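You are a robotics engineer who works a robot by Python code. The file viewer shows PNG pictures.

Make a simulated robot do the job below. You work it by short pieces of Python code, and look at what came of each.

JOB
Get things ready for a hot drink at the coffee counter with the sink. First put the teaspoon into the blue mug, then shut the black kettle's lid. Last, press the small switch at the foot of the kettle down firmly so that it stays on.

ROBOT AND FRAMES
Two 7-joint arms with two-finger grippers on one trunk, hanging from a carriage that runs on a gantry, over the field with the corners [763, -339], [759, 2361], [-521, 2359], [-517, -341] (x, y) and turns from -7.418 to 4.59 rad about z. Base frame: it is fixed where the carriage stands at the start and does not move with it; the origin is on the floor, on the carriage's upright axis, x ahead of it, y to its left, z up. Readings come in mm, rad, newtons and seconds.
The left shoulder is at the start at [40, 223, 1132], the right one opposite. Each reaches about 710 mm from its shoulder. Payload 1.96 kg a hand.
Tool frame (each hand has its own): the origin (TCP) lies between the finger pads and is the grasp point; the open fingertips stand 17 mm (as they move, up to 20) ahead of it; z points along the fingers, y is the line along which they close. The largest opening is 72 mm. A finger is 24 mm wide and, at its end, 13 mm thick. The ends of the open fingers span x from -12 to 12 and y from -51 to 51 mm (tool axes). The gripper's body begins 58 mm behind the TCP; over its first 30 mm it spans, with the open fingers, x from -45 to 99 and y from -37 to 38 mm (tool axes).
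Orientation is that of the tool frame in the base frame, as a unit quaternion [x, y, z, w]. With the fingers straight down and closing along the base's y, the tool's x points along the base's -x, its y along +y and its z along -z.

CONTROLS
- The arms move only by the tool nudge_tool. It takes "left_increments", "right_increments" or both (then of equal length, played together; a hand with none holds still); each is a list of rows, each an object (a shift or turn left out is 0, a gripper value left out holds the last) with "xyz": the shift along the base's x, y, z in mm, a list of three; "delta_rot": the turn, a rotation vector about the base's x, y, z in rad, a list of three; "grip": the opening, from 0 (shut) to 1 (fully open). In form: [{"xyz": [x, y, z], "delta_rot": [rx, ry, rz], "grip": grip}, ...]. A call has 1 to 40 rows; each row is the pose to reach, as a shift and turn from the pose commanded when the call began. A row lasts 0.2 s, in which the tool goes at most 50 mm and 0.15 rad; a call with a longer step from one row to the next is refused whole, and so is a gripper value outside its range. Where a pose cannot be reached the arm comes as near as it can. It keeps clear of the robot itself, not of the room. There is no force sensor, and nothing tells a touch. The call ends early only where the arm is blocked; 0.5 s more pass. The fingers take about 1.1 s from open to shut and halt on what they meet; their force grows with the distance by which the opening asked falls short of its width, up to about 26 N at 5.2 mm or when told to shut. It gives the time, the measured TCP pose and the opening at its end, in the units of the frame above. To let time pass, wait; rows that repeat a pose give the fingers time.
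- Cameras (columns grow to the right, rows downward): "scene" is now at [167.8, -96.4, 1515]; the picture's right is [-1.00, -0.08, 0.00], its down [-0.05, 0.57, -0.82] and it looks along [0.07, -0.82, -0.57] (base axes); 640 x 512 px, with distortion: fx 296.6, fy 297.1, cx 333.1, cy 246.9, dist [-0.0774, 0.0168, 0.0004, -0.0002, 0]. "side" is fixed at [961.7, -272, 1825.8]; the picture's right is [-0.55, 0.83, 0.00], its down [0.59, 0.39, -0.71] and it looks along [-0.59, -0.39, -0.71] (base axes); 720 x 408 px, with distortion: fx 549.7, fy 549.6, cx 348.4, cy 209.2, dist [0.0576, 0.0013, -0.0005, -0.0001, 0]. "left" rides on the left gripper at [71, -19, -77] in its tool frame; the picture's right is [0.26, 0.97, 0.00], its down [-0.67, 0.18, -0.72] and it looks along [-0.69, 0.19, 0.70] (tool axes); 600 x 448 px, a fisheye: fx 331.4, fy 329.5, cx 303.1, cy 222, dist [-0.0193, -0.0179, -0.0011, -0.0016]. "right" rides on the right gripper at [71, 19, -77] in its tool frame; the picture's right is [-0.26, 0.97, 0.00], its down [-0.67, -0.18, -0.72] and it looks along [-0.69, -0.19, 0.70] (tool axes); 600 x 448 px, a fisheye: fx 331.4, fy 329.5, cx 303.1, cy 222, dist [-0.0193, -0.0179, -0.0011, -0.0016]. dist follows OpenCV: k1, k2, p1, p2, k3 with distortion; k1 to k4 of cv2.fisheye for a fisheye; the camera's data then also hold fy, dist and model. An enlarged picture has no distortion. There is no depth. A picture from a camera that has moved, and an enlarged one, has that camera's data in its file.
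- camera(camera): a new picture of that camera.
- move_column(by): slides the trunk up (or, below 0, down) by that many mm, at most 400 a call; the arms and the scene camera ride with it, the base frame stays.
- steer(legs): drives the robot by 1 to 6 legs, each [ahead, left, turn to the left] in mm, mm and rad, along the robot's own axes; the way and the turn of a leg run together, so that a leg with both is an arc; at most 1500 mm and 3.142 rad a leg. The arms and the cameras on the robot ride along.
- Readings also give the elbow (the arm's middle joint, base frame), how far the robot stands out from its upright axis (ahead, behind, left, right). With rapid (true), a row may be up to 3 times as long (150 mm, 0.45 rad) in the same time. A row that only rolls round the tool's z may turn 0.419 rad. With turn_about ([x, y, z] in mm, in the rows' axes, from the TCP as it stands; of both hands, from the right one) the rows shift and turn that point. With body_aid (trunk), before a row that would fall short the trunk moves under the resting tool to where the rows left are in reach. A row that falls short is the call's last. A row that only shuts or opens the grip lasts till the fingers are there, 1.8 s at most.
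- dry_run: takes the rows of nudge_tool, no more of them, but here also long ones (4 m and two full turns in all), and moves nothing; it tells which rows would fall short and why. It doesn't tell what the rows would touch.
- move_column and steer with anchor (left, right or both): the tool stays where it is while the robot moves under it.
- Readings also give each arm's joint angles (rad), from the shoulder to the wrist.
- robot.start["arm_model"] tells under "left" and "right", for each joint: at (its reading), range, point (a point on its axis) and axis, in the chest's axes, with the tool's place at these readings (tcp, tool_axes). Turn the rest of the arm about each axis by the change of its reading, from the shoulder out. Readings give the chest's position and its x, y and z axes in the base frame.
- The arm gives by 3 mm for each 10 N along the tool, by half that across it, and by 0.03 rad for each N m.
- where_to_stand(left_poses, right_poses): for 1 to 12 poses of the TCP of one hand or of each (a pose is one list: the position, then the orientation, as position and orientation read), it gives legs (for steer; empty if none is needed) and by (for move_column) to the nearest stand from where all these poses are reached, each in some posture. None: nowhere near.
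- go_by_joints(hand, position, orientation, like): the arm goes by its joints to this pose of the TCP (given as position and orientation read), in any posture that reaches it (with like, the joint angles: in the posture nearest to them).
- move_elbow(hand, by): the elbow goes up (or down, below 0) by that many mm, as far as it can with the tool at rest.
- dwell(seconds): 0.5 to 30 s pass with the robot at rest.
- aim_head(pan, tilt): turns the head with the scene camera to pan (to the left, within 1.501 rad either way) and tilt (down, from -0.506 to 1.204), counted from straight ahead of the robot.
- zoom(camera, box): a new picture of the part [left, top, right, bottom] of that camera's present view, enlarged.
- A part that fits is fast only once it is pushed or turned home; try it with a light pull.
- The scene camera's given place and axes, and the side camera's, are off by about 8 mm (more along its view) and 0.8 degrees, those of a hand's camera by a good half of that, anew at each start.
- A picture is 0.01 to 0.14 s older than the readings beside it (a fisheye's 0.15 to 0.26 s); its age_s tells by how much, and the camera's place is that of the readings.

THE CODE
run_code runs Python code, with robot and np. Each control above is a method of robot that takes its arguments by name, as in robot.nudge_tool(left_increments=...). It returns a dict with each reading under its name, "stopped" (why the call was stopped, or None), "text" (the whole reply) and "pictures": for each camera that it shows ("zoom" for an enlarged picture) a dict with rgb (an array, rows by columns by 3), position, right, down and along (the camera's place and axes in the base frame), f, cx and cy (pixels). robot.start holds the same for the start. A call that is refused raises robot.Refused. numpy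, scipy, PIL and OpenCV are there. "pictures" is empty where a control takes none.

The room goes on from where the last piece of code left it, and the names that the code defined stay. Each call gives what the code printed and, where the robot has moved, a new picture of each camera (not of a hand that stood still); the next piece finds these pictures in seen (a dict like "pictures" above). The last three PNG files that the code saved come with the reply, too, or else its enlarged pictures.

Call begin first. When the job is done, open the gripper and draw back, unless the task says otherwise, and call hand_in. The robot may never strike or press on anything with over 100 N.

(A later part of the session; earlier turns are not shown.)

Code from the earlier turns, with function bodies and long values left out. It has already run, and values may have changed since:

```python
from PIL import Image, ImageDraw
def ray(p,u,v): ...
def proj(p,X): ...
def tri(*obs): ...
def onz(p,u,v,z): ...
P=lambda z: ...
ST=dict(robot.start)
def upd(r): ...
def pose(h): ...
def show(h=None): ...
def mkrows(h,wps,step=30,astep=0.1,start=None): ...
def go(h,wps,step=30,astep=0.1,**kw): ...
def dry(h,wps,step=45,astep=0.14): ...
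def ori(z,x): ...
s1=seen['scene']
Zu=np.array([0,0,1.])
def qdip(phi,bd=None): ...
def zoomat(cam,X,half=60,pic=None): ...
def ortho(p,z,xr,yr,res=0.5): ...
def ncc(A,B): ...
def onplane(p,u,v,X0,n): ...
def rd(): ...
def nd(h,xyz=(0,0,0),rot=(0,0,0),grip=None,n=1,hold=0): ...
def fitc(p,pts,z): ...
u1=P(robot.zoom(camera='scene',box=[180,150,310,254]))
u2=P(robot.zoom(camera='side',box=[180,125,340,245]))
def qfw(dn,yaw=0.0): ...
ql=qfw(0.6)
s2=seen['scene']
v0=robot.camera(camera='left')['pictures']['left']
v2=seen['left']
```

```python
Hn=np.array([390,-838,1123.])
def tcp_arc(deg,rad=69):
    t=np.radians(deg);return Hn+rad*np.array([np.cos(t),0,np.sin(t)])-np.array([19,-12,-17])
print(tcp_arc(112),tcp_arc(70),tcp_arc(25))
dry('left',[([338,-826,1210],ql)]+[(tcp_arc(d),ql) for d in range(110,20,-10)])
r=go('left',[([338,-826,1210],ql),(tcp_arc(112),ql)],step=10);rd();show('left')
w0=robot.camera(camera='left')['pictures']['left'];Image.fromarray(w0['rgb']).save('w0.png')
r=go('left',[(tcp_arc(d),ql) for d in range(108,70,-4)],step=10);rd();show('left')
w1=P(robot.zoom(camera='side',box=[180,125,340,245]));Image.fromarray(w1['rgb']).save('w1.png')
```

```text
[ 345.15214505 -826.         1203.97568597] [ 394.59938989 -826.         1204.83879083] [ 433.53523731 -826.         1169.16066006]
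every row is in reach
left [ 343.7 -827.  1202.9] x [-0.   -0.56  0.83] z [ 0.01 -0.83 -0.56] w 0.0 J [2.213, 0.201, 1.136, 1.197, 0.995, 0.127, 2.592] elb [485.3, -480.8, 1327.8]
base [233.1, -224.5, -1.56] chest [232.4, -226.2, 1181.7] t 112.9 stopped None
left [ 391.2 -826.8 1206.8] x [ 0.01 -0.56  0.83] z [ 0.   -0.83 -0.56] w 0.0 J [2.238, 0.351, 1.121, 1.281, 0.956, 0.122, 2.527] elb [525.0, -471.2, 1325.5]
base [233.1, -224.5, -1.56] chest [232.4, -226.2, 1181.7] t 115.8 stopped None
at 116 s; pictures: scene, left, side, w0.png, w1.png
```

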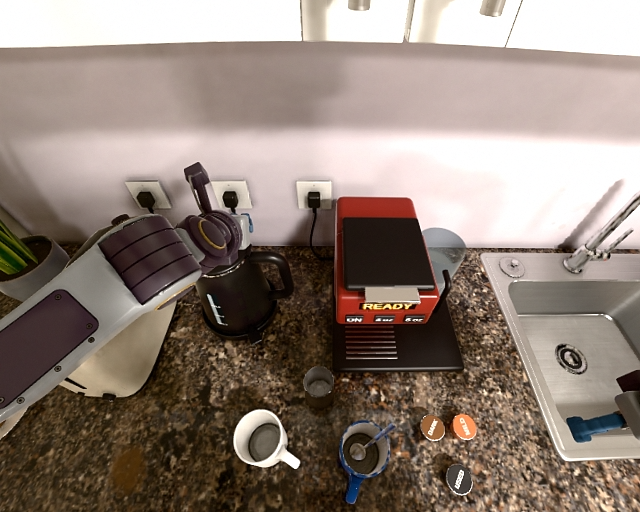

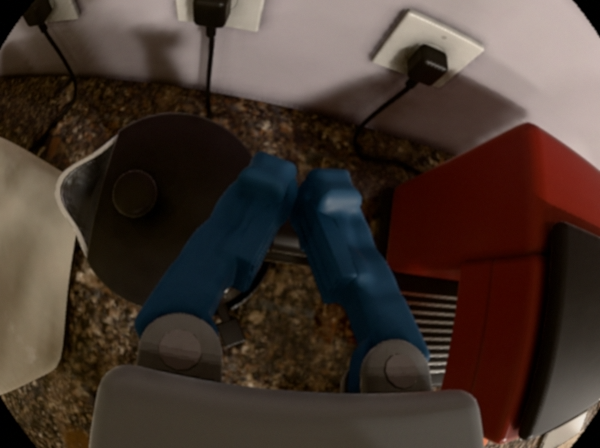

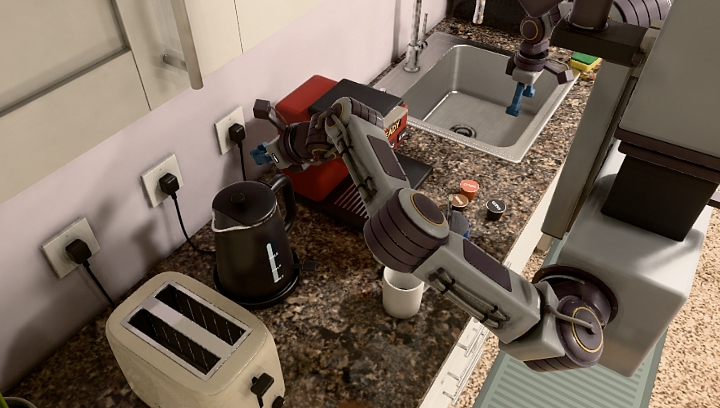

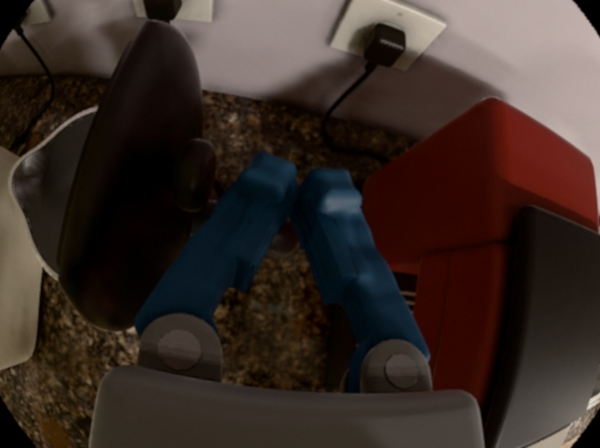

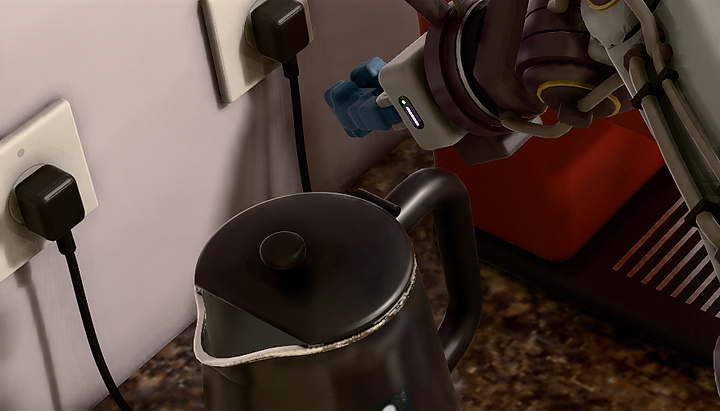

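```python
w2=P(robot.zoom(camera='left',box=[40,90,280,330]))
r=go('left',[([455,-800,1200],ql)],step=15);rd();show('left')
w3=P(robot.zoom(camera='left',box=[150,40,450,340]))
w4=P(robot.zoom(camera='side',box=[195,165,305,245]))
```

```text
left [ 455.1 -799.6 1198.5] x [ 0.   -0.57  0.82] z [-0.01 -0.82 -0.57] w 0.0 J [2.3, 0.611, 1.093, 1.518, 0.939, 0.152, 2.466] elb [584.6, -442.5, 1323.3]
base [233.1, -224.5, -1.56] chest [232.4, -226.2, 1181.7] t 117.9 stopped None
at 118 s; pictures: scene, left, side, 188_zoom.png, 191_zoom.png, 192_zoom.png
```

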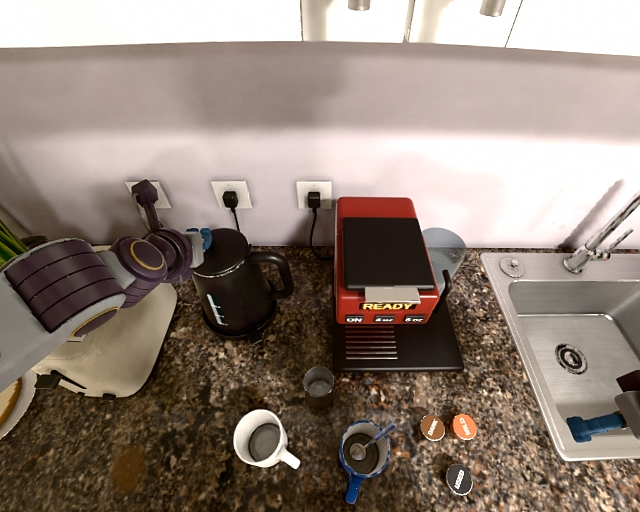

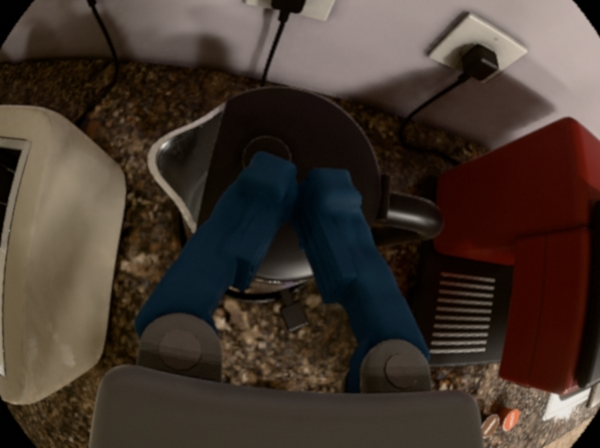

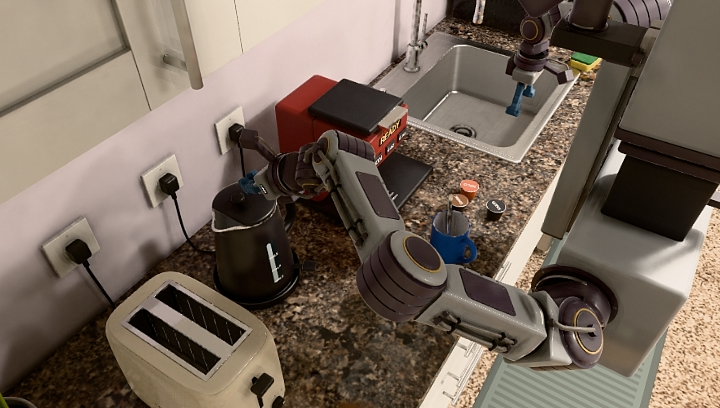

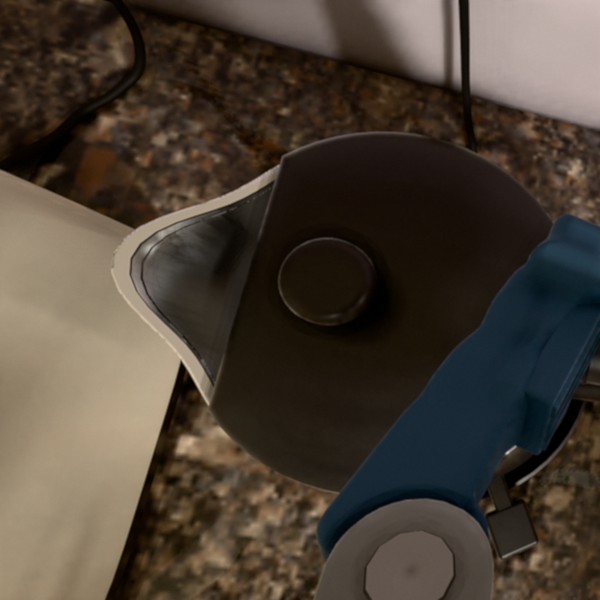

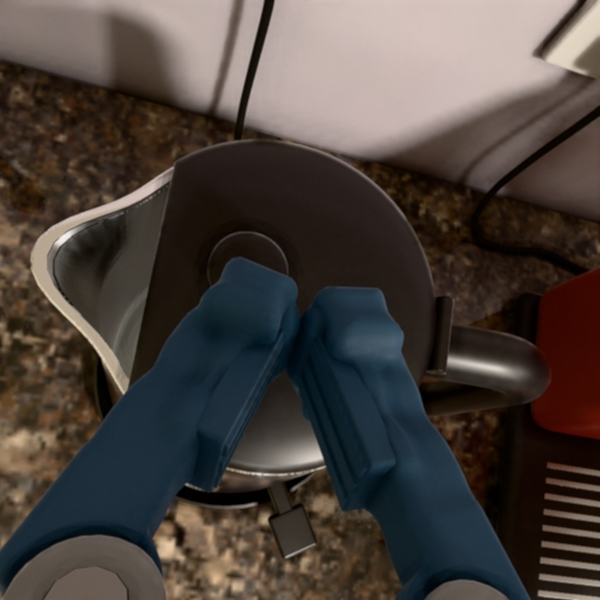

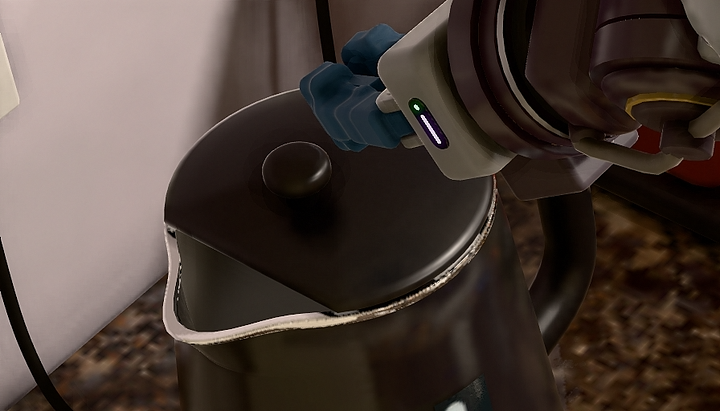

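```python
Kn,err=tri((w2,326,281),(w3,247,270));print(Kn,err,tri((w2,326,281),(w3,247,270),(w4,296,168)))
print('switch',tri((w2,512,530),(w3,293,532)), onz(w3,293,532,948),onz(w2,512,530,948))
r=go('left',[([Kn[0],Kn[1]+11,1195],ql),([Kn[0],Kn[1]+11,Kn[2]+24],ql)],step=10);rd();show('left')
cmd=ST['left_position'][2]
for i in range(8):
    nd('left',(0,0,-2),hold=1);rd();cmd-=2
    print(round(cmd,1),ST['left_position'],ST['left_orientation'])
    if ST['left_position'][2]-cmd>2.5: break
w5=P(robot.zoom(camera='side',box=[195,165,305,245]))
```

```text
[ 466.9 -832.8 1148.3] [0.5, 0.5] (array([ 469.8, -836.8, 1137.6]), [1.9, 3.7, 3.3])
switch (array([ 398.8, -737.8,  949.1]), [0.3, 0.3]) [ 398.5 -737.3  948. ] [ 398.9 -737.9  948. ]
left [ 468.2 -821.6 1173.6] x [-0.01 -0.56  0.83] z [-0.   -0.83 -0.56] w 0.0 J [2.224, 0.607, 1.056, 1.445, 0.843, 0.175, 2.4] elb [585.8, -451.4, 1309.6]
base [233.1, -224.5, -1.56] chest [232.4, -226.2, 1181.7] t 120.1 stopped None
1171.6 [467.7, -822.2, 1171.5] [-0.623, 0.628, -0.331, -0.329]
1169.6 [467.4, -822.4, 1169.4] [-0.623, 0.628, -0.331, -0.329]
1167.6 [467.3, -822.3, 1169.0] [-0.622, 0.628, -0.331, -0.33]
1165.6 [467.5, -821.0, 1168.6] [-0.622, 0.627, -0.333, -0.331]
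at 124 s; pictures: scene, left, side, 204_zoom.png
```

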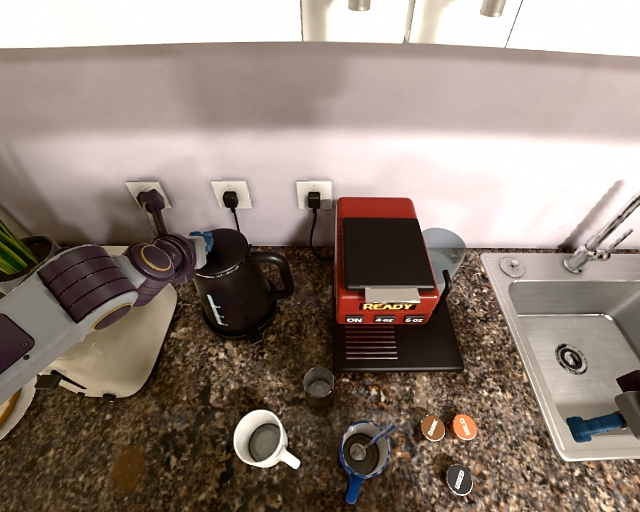

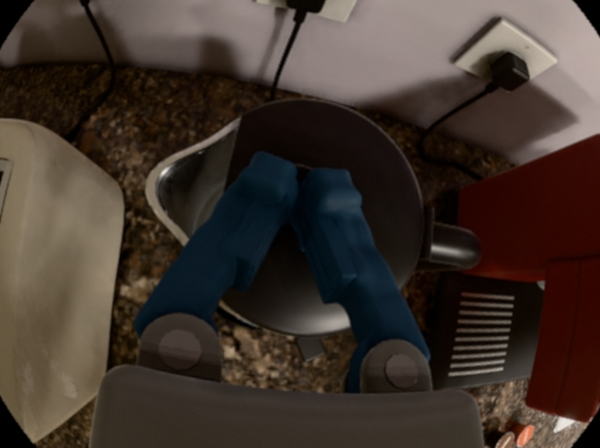

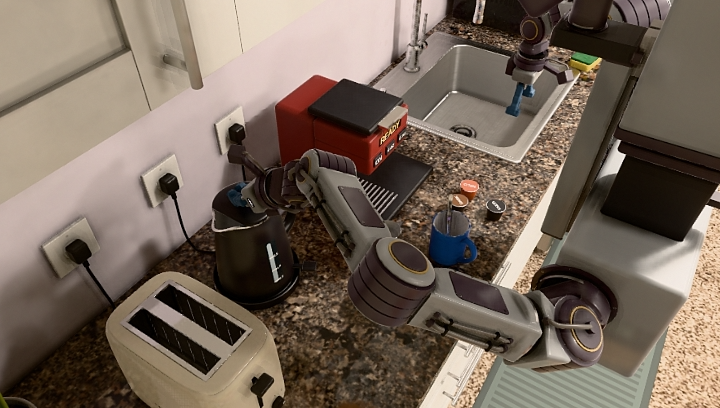

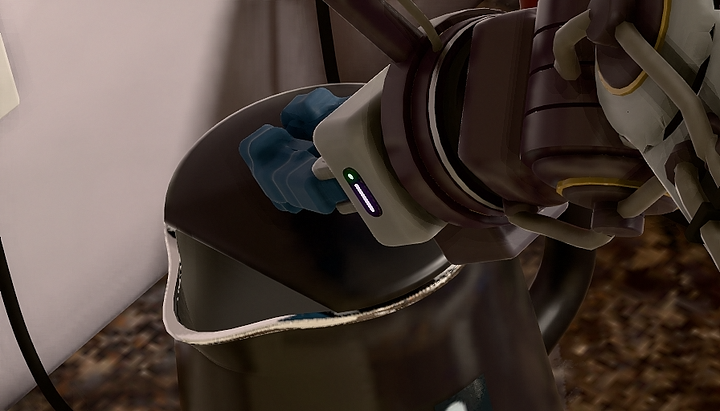

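```python
nd('left',(0,8,35),n=3);rd()
def qdown(deg): t=np.radians(deg);return ori(-Zu,[np.cos(t),np.sin(t),0])
r=go('left',[([467,-720,1200],ql),([470,-600,1130],qdown(270))],step=20,astep=0.1);rd();show('left')
x1=P(robot.zoom(camera='side',box=[240,235,360,303]))
x2=P(robot.zoom(camera='scene',box=[215,300,295,364]))
x3=P(robot.zoom(camera='scene',box=[170,210,310,322]))
SW=np.array([398.7,-737.6,949]);out=np.array([-0.505,0.863,0]);tang=np.array([0.863,0.505,0])
tl=0.24
qs=ori(-np.cos(tl)*Zu-np.sin(tl)*out,tang)
dry('left',[([470,-600,1130],qdown(150)),([470,-600,1130],qdown(30)),([400,-690,1080],qs),(SW+out*14+[0,0,5],qs)],step=100,astep=0.4)
```

```text
left [ 470.8 -601.2 1130.9] x [ 0. -1.  0.] z [ 0. -0. -1.] w 0.0 J [2.628, 0.524, 0.749, 1.782, 1.243, -0.805, 2.58] elb [573.1, -398.1, 1377.7]
base [233.1, -224.5, -1.56] chest [232.8, -226.9, 1181.4] t 130.0 stopped None
left hand would fall short: row 9, 10, 11, 12, 13, 14, 15, 16 (row 9: joint 5, 7 at its end (1 is at the shoulder); short by 1.0 mm and 2.653 rad; another posture of the arm reaches the last pose; with body_aid the robot looks for a place from which the rows are in reach)
at 130 s; pictures: scene, left, side, 210_zoom.png, 211_zoom.png, 212_zoom.png
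```

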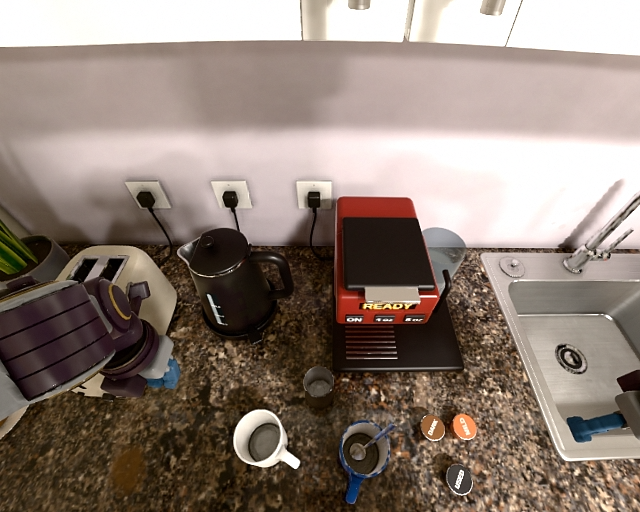

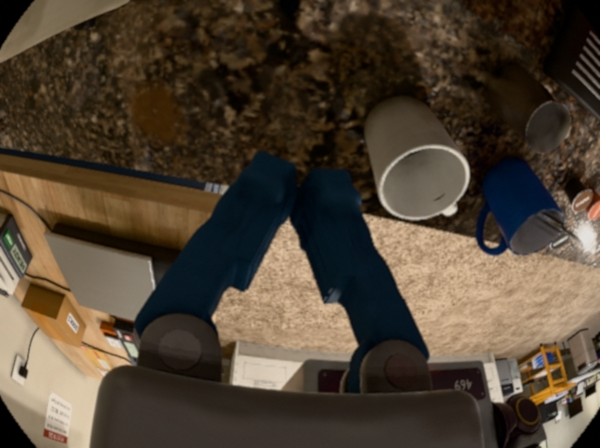

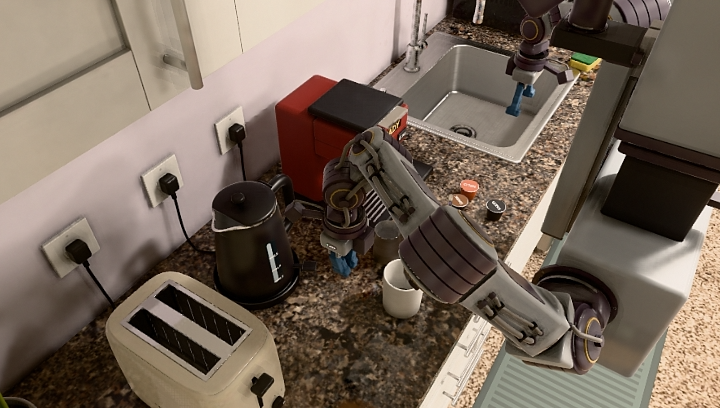

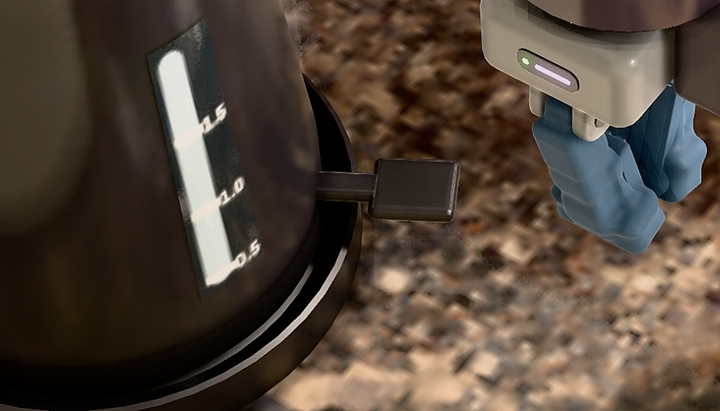

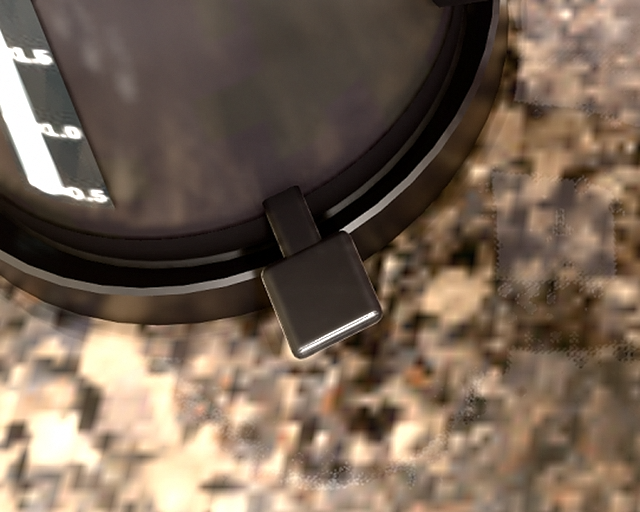

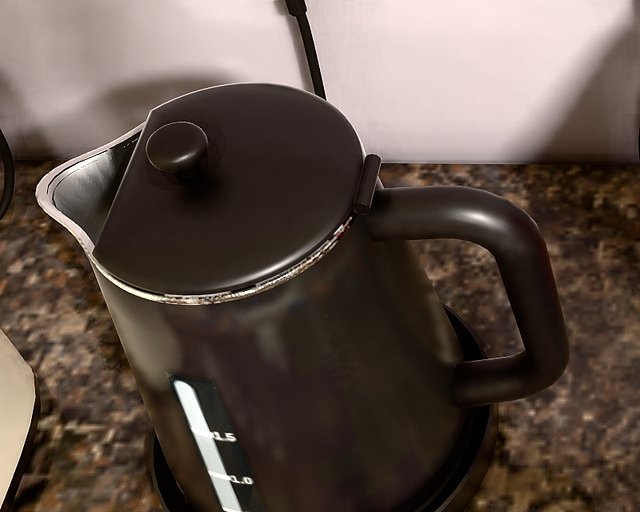

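```python
dry('left',[([470,-600,1130],qdown(150))],step=100,astep=0.4)
r=go('left',[([470,-600,1130],qdown(150))],astep=0.14);show('left')
rr=dry('left',[([470,-600,1130],qdown(30)),([400,-690,1080],qs),(SW+out*14+[0,0,5],qs)],step=100,astep=0.4)
if 'every row is in reach' in rr['text']:
    r=go('left',[([470,-600,1130],qdown(30))],astep=0.14);show('left')
    r=go('left',[([400,-690,1080],qs),(SW+out*22+[0,0,70],qs)],step=15);rd();show('left')
    y1=P(robot.zoom(camera='left',box=[170,0,430,260]))
```

```text
every row is in reach
left [ 469.3 -600.4 1129.5] x [-0.87  0.5   0.  ] z [-0.01 -0.   -1.  ] w 0.0 J [2.78, 0.377, 0.457, 1.847, 0.857, -0.913, 0.639] elb [540.6, -376.8, 1402.6]
base [233.1, -224.5, -1.56] chest [232.8, -226.9, 1181.4] t 133.6 stopped None
every row is in reach
left [ 469.2 -600.8 1130.8] x [ 0.87  0.5  -0.  ] z [-0. -0. -1.] w 0.0 J [2.882, 0.168, 0.162, 1.89, 0.365, -0.983, -1.248] elb [494.1, -356.0, 1422.7]
base [233.1, -224.5, -1.56] chest [232.8, -226.9, 1181.5] t 137.1 stopped None
left [ 387.8 -717.  1017.3] x [0.86 0.51 0.  ] z [ 0.12 -0.21 -0.97] w 0.0 J [2.354, -0.119, 0.272, 1.504, 0.356, -0.644, -1.028] elb [417.8, -467.5, 1346.2]
base [233.1, -224.5, -1.56] chest [232.8, -226.9, 1181.5] t 140.8 stopped None
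at 141 s; pictures: scene, left, side, 221_zoom.png
```

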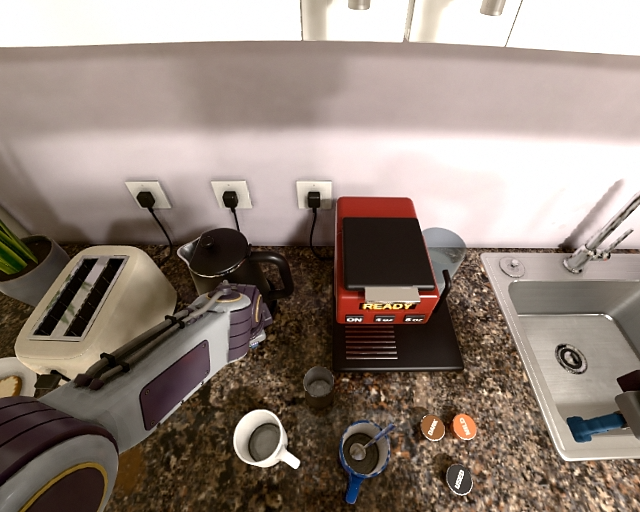

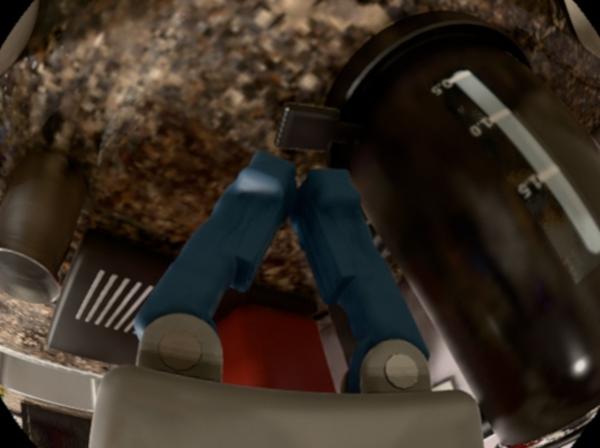

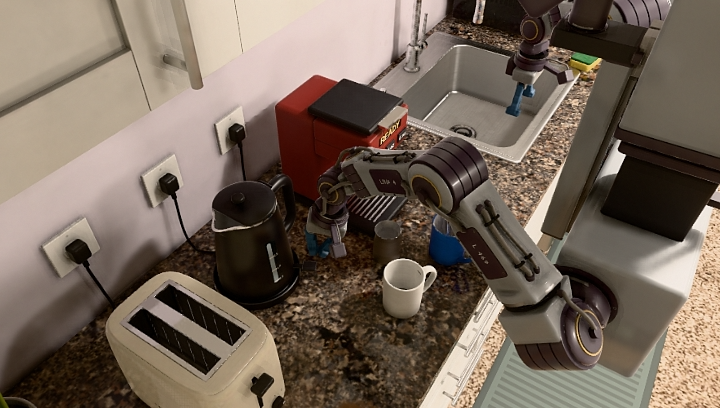

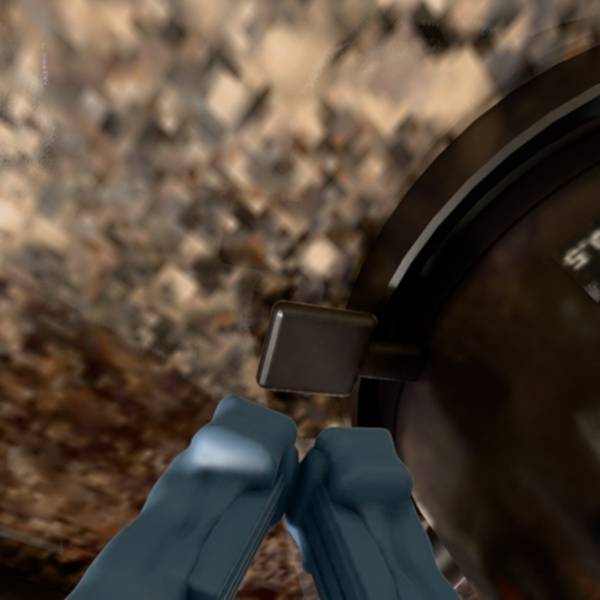

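```python
print(tri((y1,316,355),(w3,293,532),(w2,512,530)),onz(y1,316,355,949),onz(y1,316,355,945))
r=go('left',[(SW+out*30+tang*14+[0,0,40],qs)],step=10);rd();show('left')
y2=P(robot.zoom(camera='left',box=[200,50,460,310]))
```

```text
(array([ 397.4, -738.2,  955. ]), [4.4, 2.5, 2.0]) [ 391.2 -742.   949. ] [ 390.1 -744.6  945. ]
left [ 396.8 -704.1  990.2] x [0.86 0.51 0.  ] z [ 0.12 -0.21 -0.97] w 0.0 J [2.327, -0.099, 0.265, 1.587, 0.342, -0.536, -1.014] elb [424.3, -471.6, 1338.1]
base [233.1, -224.5, -1.56] chest [232.8, -226.9, 1181.5] t 142.7 stopped None
at 143 s; pictures: scene, left, side, 225_zoom.png
```

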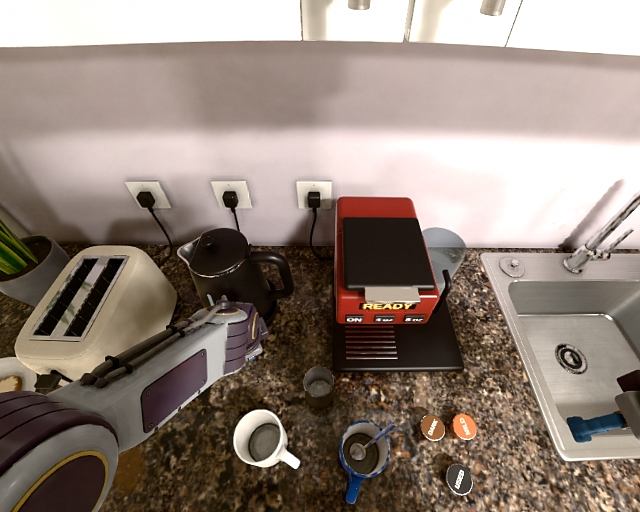

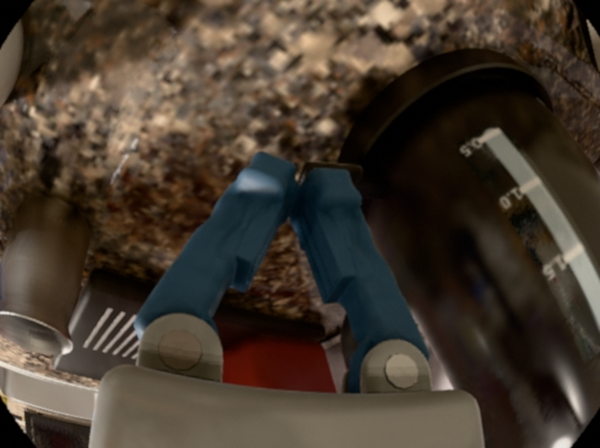

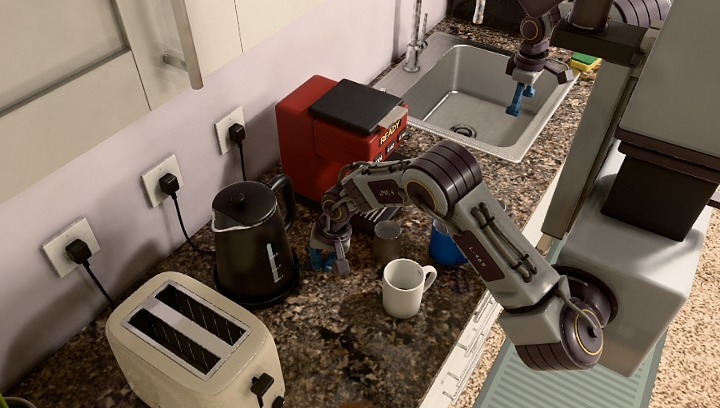

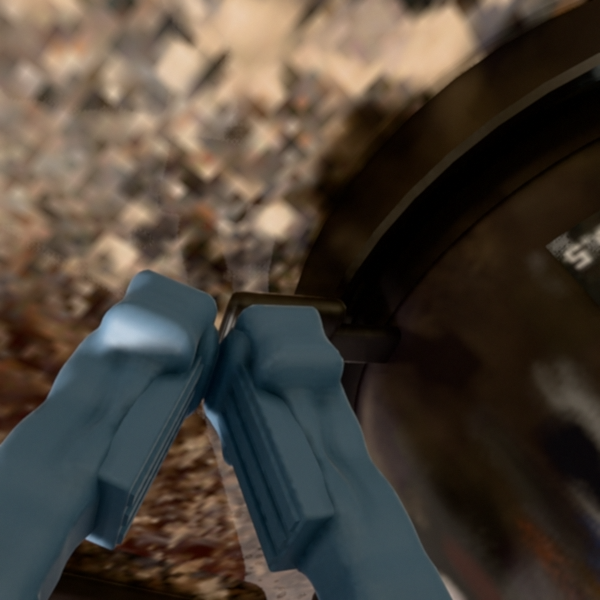

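```python
A,e=tri((y1,277,301),(y2,235,293));B,e2_=tri((y1,376,316),(y2,344,303));print(A,e,B,e2_)
for z in (948,951,954,957): 
    C=onz(y1,316,355,z);print(z,C,((C-(A+B)/2)@tang).round(1),((C-(A+B)/2)@out).round(1))
```

```text
[ 394.9 -723.7  945.6] [0.1, 0.1] [ 409.6 -748.3  946.7] [0.2, 0.2]
948 [ 390.9 -742.7  948. ] -13.2 -0.1
951 [ 391.8 -740.7  951. ] -11.4 1.2
954 [ 392.6 -738.7  954. ] -9.7 2.5
957 [ 393.5 -736.7  957. ] -7.9 3.8
at 143 s; pictures: none, as the robot has not moved
```

```python
SW=np.array([392.5,-740,951.])
r=go('left',[(SW+out*12+[0,0,32],qs)],step=8);rd();show('left')
p,q=pose('left');d=SW+out*12+[0,0,24]-p
nd('left',d,n=2,hold=1);rd();print(ST['left_position'])
y3=P(robot.zoom(camera='left',box=[200,70,460,330]));Image.fromarray(y3['rgb']).save('y3.png')
cmd=ST['left_position'][2];log=[]
for i in range(12):
    nd('left',(0,0,-2),hold=1);rd();cmd-=2
    print(round(cmd,1),ST['left_position'],ST['left_orientation'],ST['left_gripper_width'])
    if ST['left_position'][2]-cmd>2.8: break
y4=P(robot.zoom(camera='left',box=[200,70,460,330]));Image.fromarray(y4['rgb']).save('y4.png')
y5=P(robot.zoom(camera='side',box=[240,235,360,303]));Image.fromarray(y5['rgb']).save('y5.png')
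```

```text
left [ 386.7 -728.8  982.5] x [ 0.86  0.51 -0.  ] z [ 0.11 -0.2  -0.97] w 0.0 J [2.229, -0.136, 0.248, 1.414, 0.337, -0.609, -1.025] elb [417.6, -484.5, 1317.6]
base [233.1, -224.5, -1.56] chest [232.8, -226.9, 1181.5] t 144.4 stopped None
[385.2, -730.7, 974.8]
972.8 [385.6, -731.8, 973.6] [0.958, 0.26, 0.029, 0.114] 0.0
970.8 [386.0, -731.0, 971.2] [0.958, 0.26, 0.029, 0.114] 0.0
968.8 [384.8, -729.9, 969.9] [0.958, 0.26, 0.029, 0.114] 0.0
966.8 [385.7, -731.8, 967.3] [0.959, 0.26, 0.029, 0.113] 0.0
964.8 [384.4, -731.1, 963.8] [0.958, 0.26, 0.029, 0.114] 0.0
962.8 [385.3, -731.3, 963.1] [0.958, 0.26, 0.029, 0.114] 0.0
960.8 [386.4, -732.2, 962.7] [0.958, 0.26, 0.029, 0.114] 0.0
958.8 [385.9, -730.5, 959.3] [0.958, 0.26, 0.029, 0.114] 0.0
956.8 [386.3, -730.6, 958.8] [0.958, 0.26, 0.029, 0.114] 0.0
954.8 [386.2, -730.0, 956.7] [0.958, 0.26, 0.029, 0.114] 0.0
952.8 [386.0, -730.1, 956.4] [0.958, 0.26, 0.03, 0.115] 0.0
at 157 s; pictures: scene, left, side, y3.png, y4.png, y5.png
```

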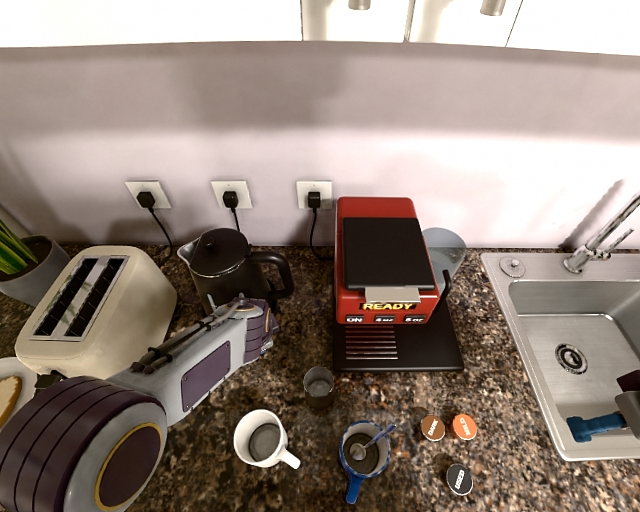

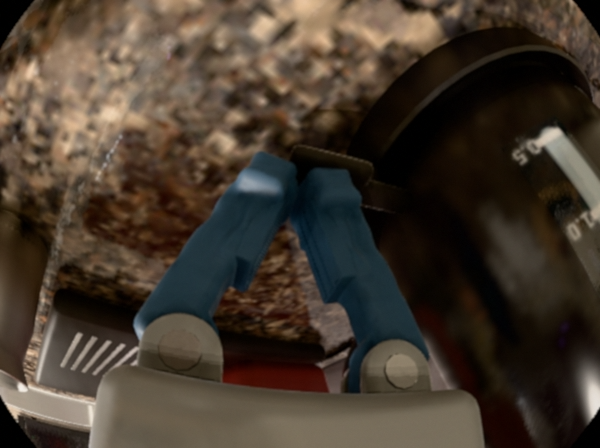

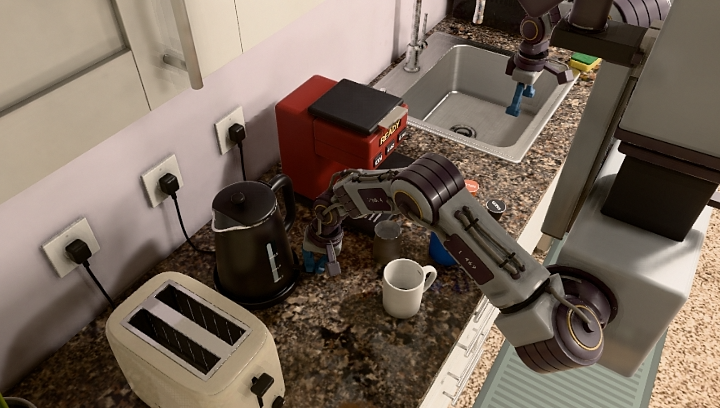

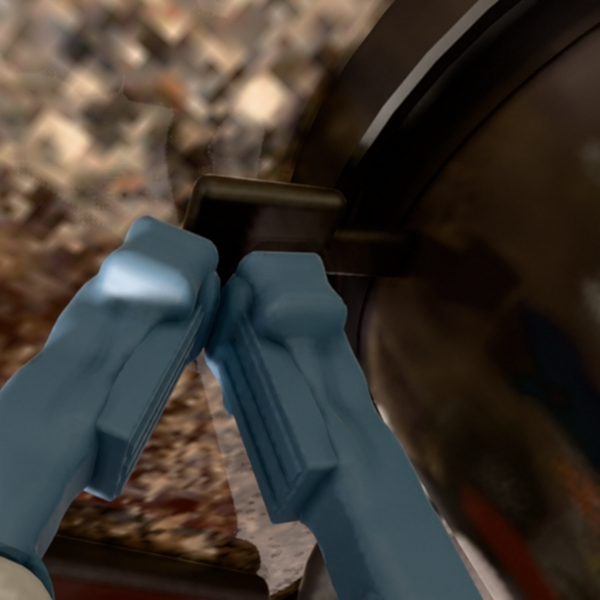

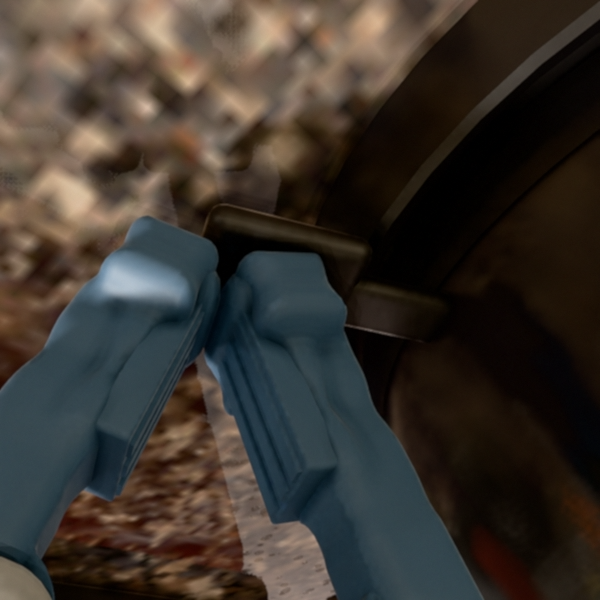

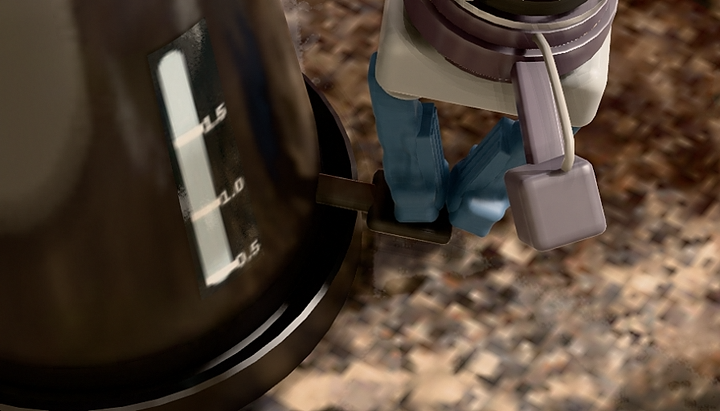

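```python
nd('left',(0,0,-1.5),hold=2);rd();print(ST['left_position'])
y6=P(robot.zoom(camera='side',box=[240,235,360,303]));Image.fromarray(y6['rgb']).save('y6.png')
nd('left',(0,0,30),n=6);nd('left',out*35+[0,0,35],n=3);upd(robot.dwell(seconds=2));show('left')
y7=P(robot.zoom(camera='side',box=[240,235,360,303]));Image.fromarray(y7['rgb']).save('y7.png')
y8=P(robot.zoom(camera='left',box=[250,0,550,300]));Image.fromarray(y8['rgb']).save('y8.png')
```

```text
[385.8, -730.4, 956.2]
left [ 367.  -700.5 1017.4] x [ 0.86  0.5  -0.  ] z [ 0.12 -0.21 -0.97] w 0.0 J [2.382, -0.127, 0.344, 1.566, 0.394, -0.616, -0.988] elb [413.7, -463.4, 1347.4]
base [233.1, -224.5, -1.56] chest [232.8, -226.9, 1182.0] t 163.2 stopped None
at 163 s; pictures: scene, left, side, y6.png, y7.png, y8.png
```

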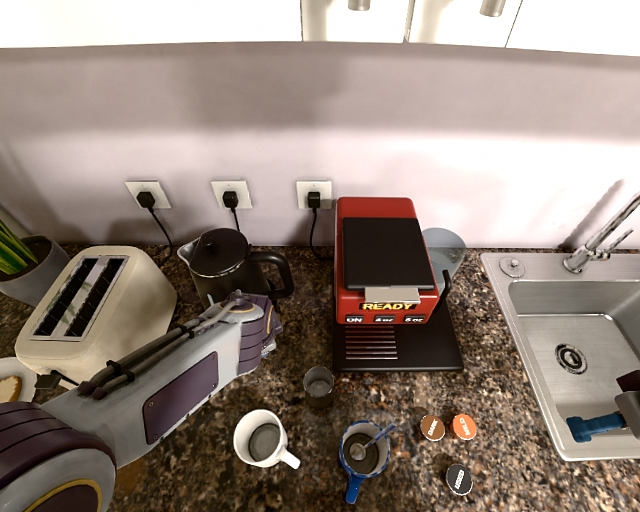

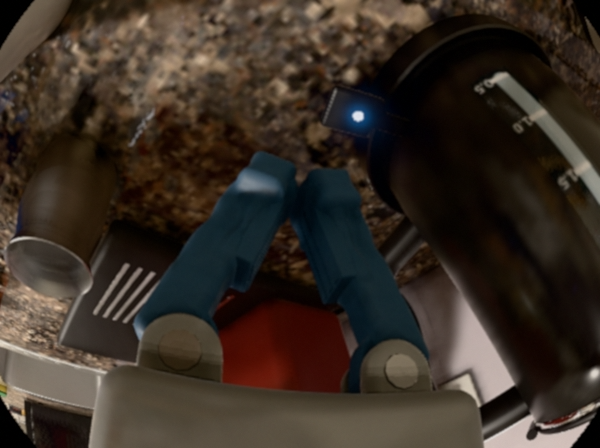

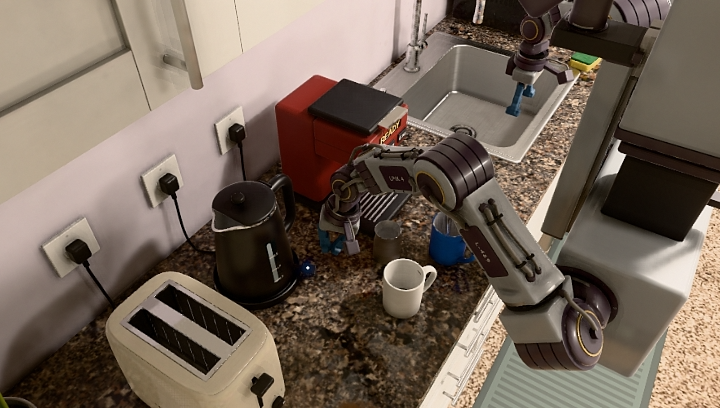

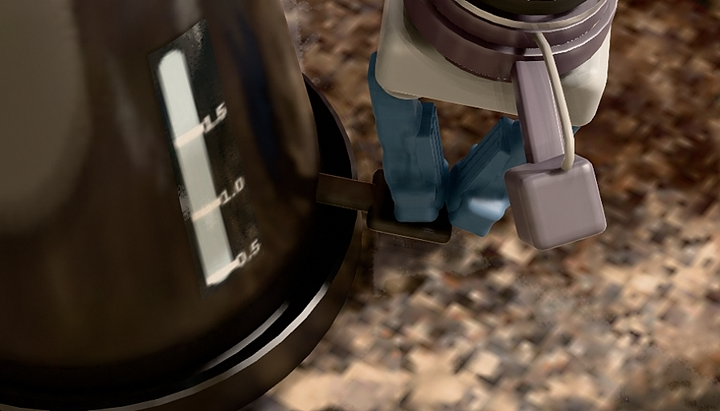

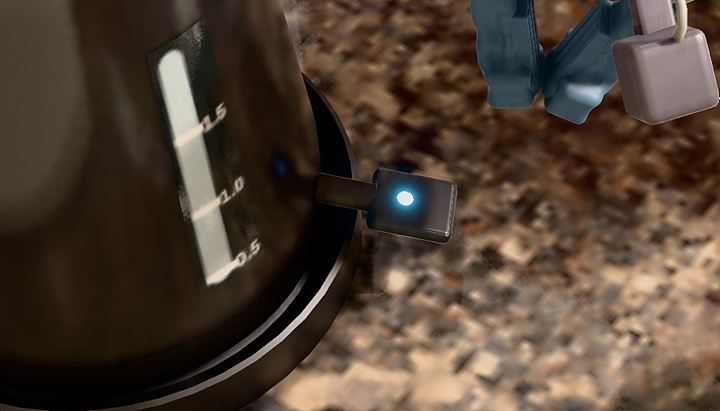

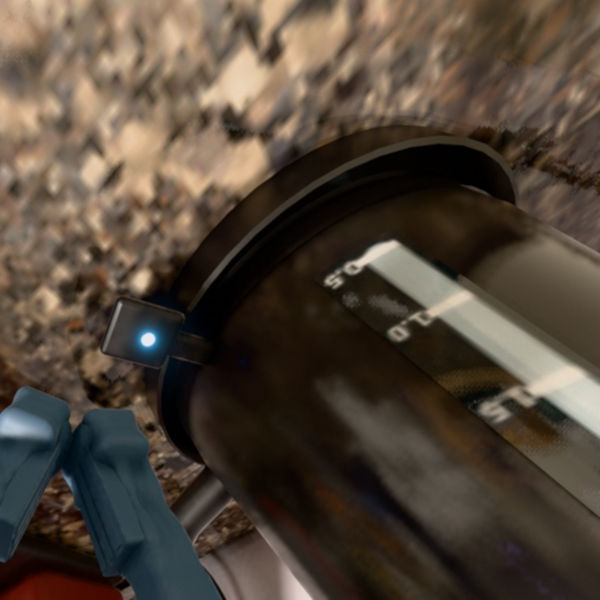

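```python
r=go('left',[([380,-680,1100],qs),([470,-600,1130],qdown(60),1.0)],step=20,astep=0.1)
upd(robot.steer(legs=[[-150,0,0]]));upd(robot.dwell(seconds=2));show()
f_1=P(robot.zoom(camera='side',box=[190,150,510,340]))
f_2=P(robot.zoom(camera='scene',box=[180,170,430,430]))
```

```text
left [ 469.2 -445.2 1129.2] x [0.5  0.87 0.  ] z [-0.  0. -1.] w 71.7 J [2.855, 0.23, 0.243, 1.874, 0.515, -0.974, -0.794] elb [511.2, -207.4, 1418.9]
right [-145.2 -377.  1129.8] x [-0.01  1.    0.  ] z [ 0.  0. -1.] w 71.9 J [2.868, -0.112, -0.796, 2.021, -0.478, -0.948, -0.365] elb [20.8, -205.6, 1428.2]
base [233.9, -74.0, -1.565] chest [233.2, -72.9, 1181.7] t 169.7 stopped None
at 170 s; pictures: scene, right, left, side, 269_zoom.png, 270_zoom.png
```

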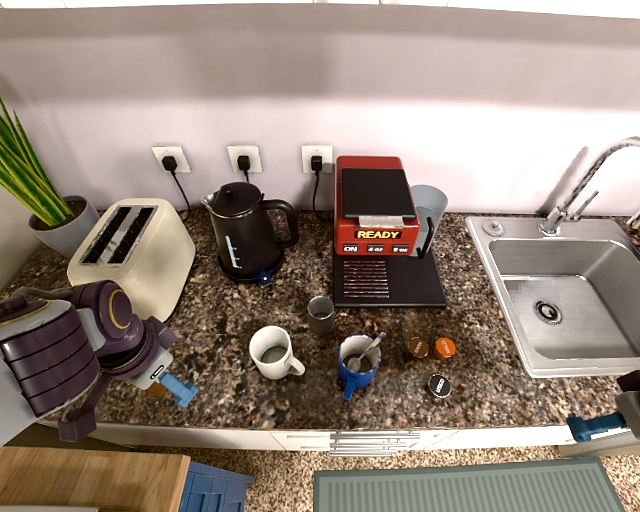

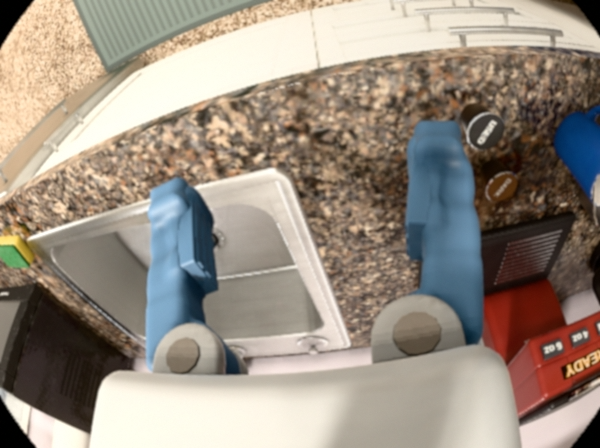

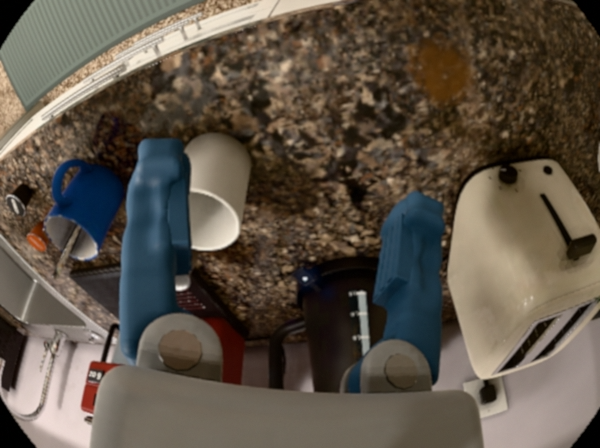

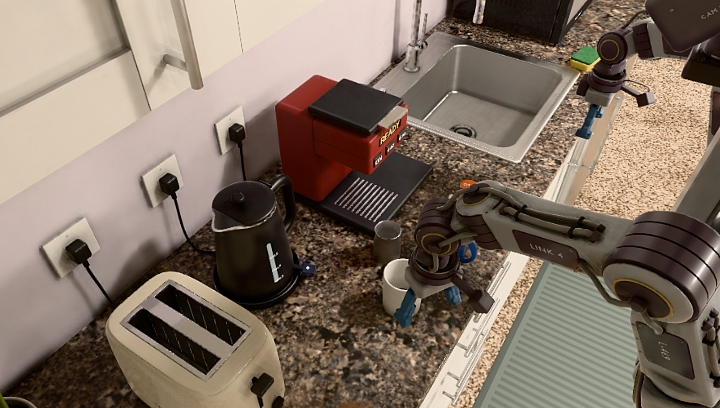

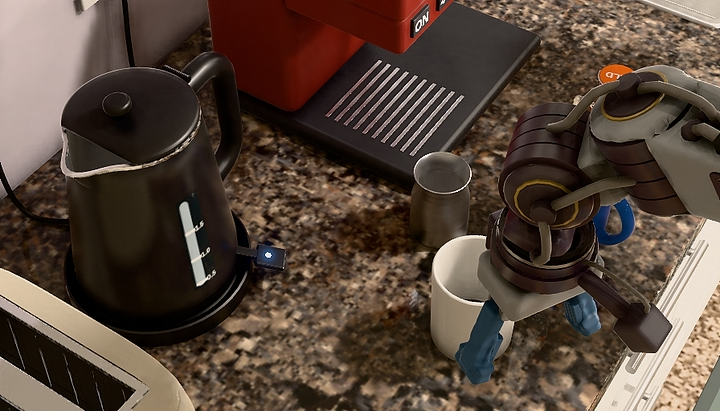

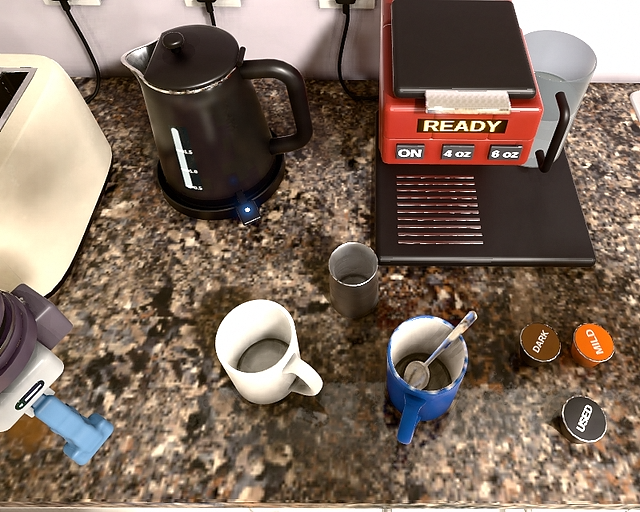

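Request:
hand_in()

```text
Handed in.
```

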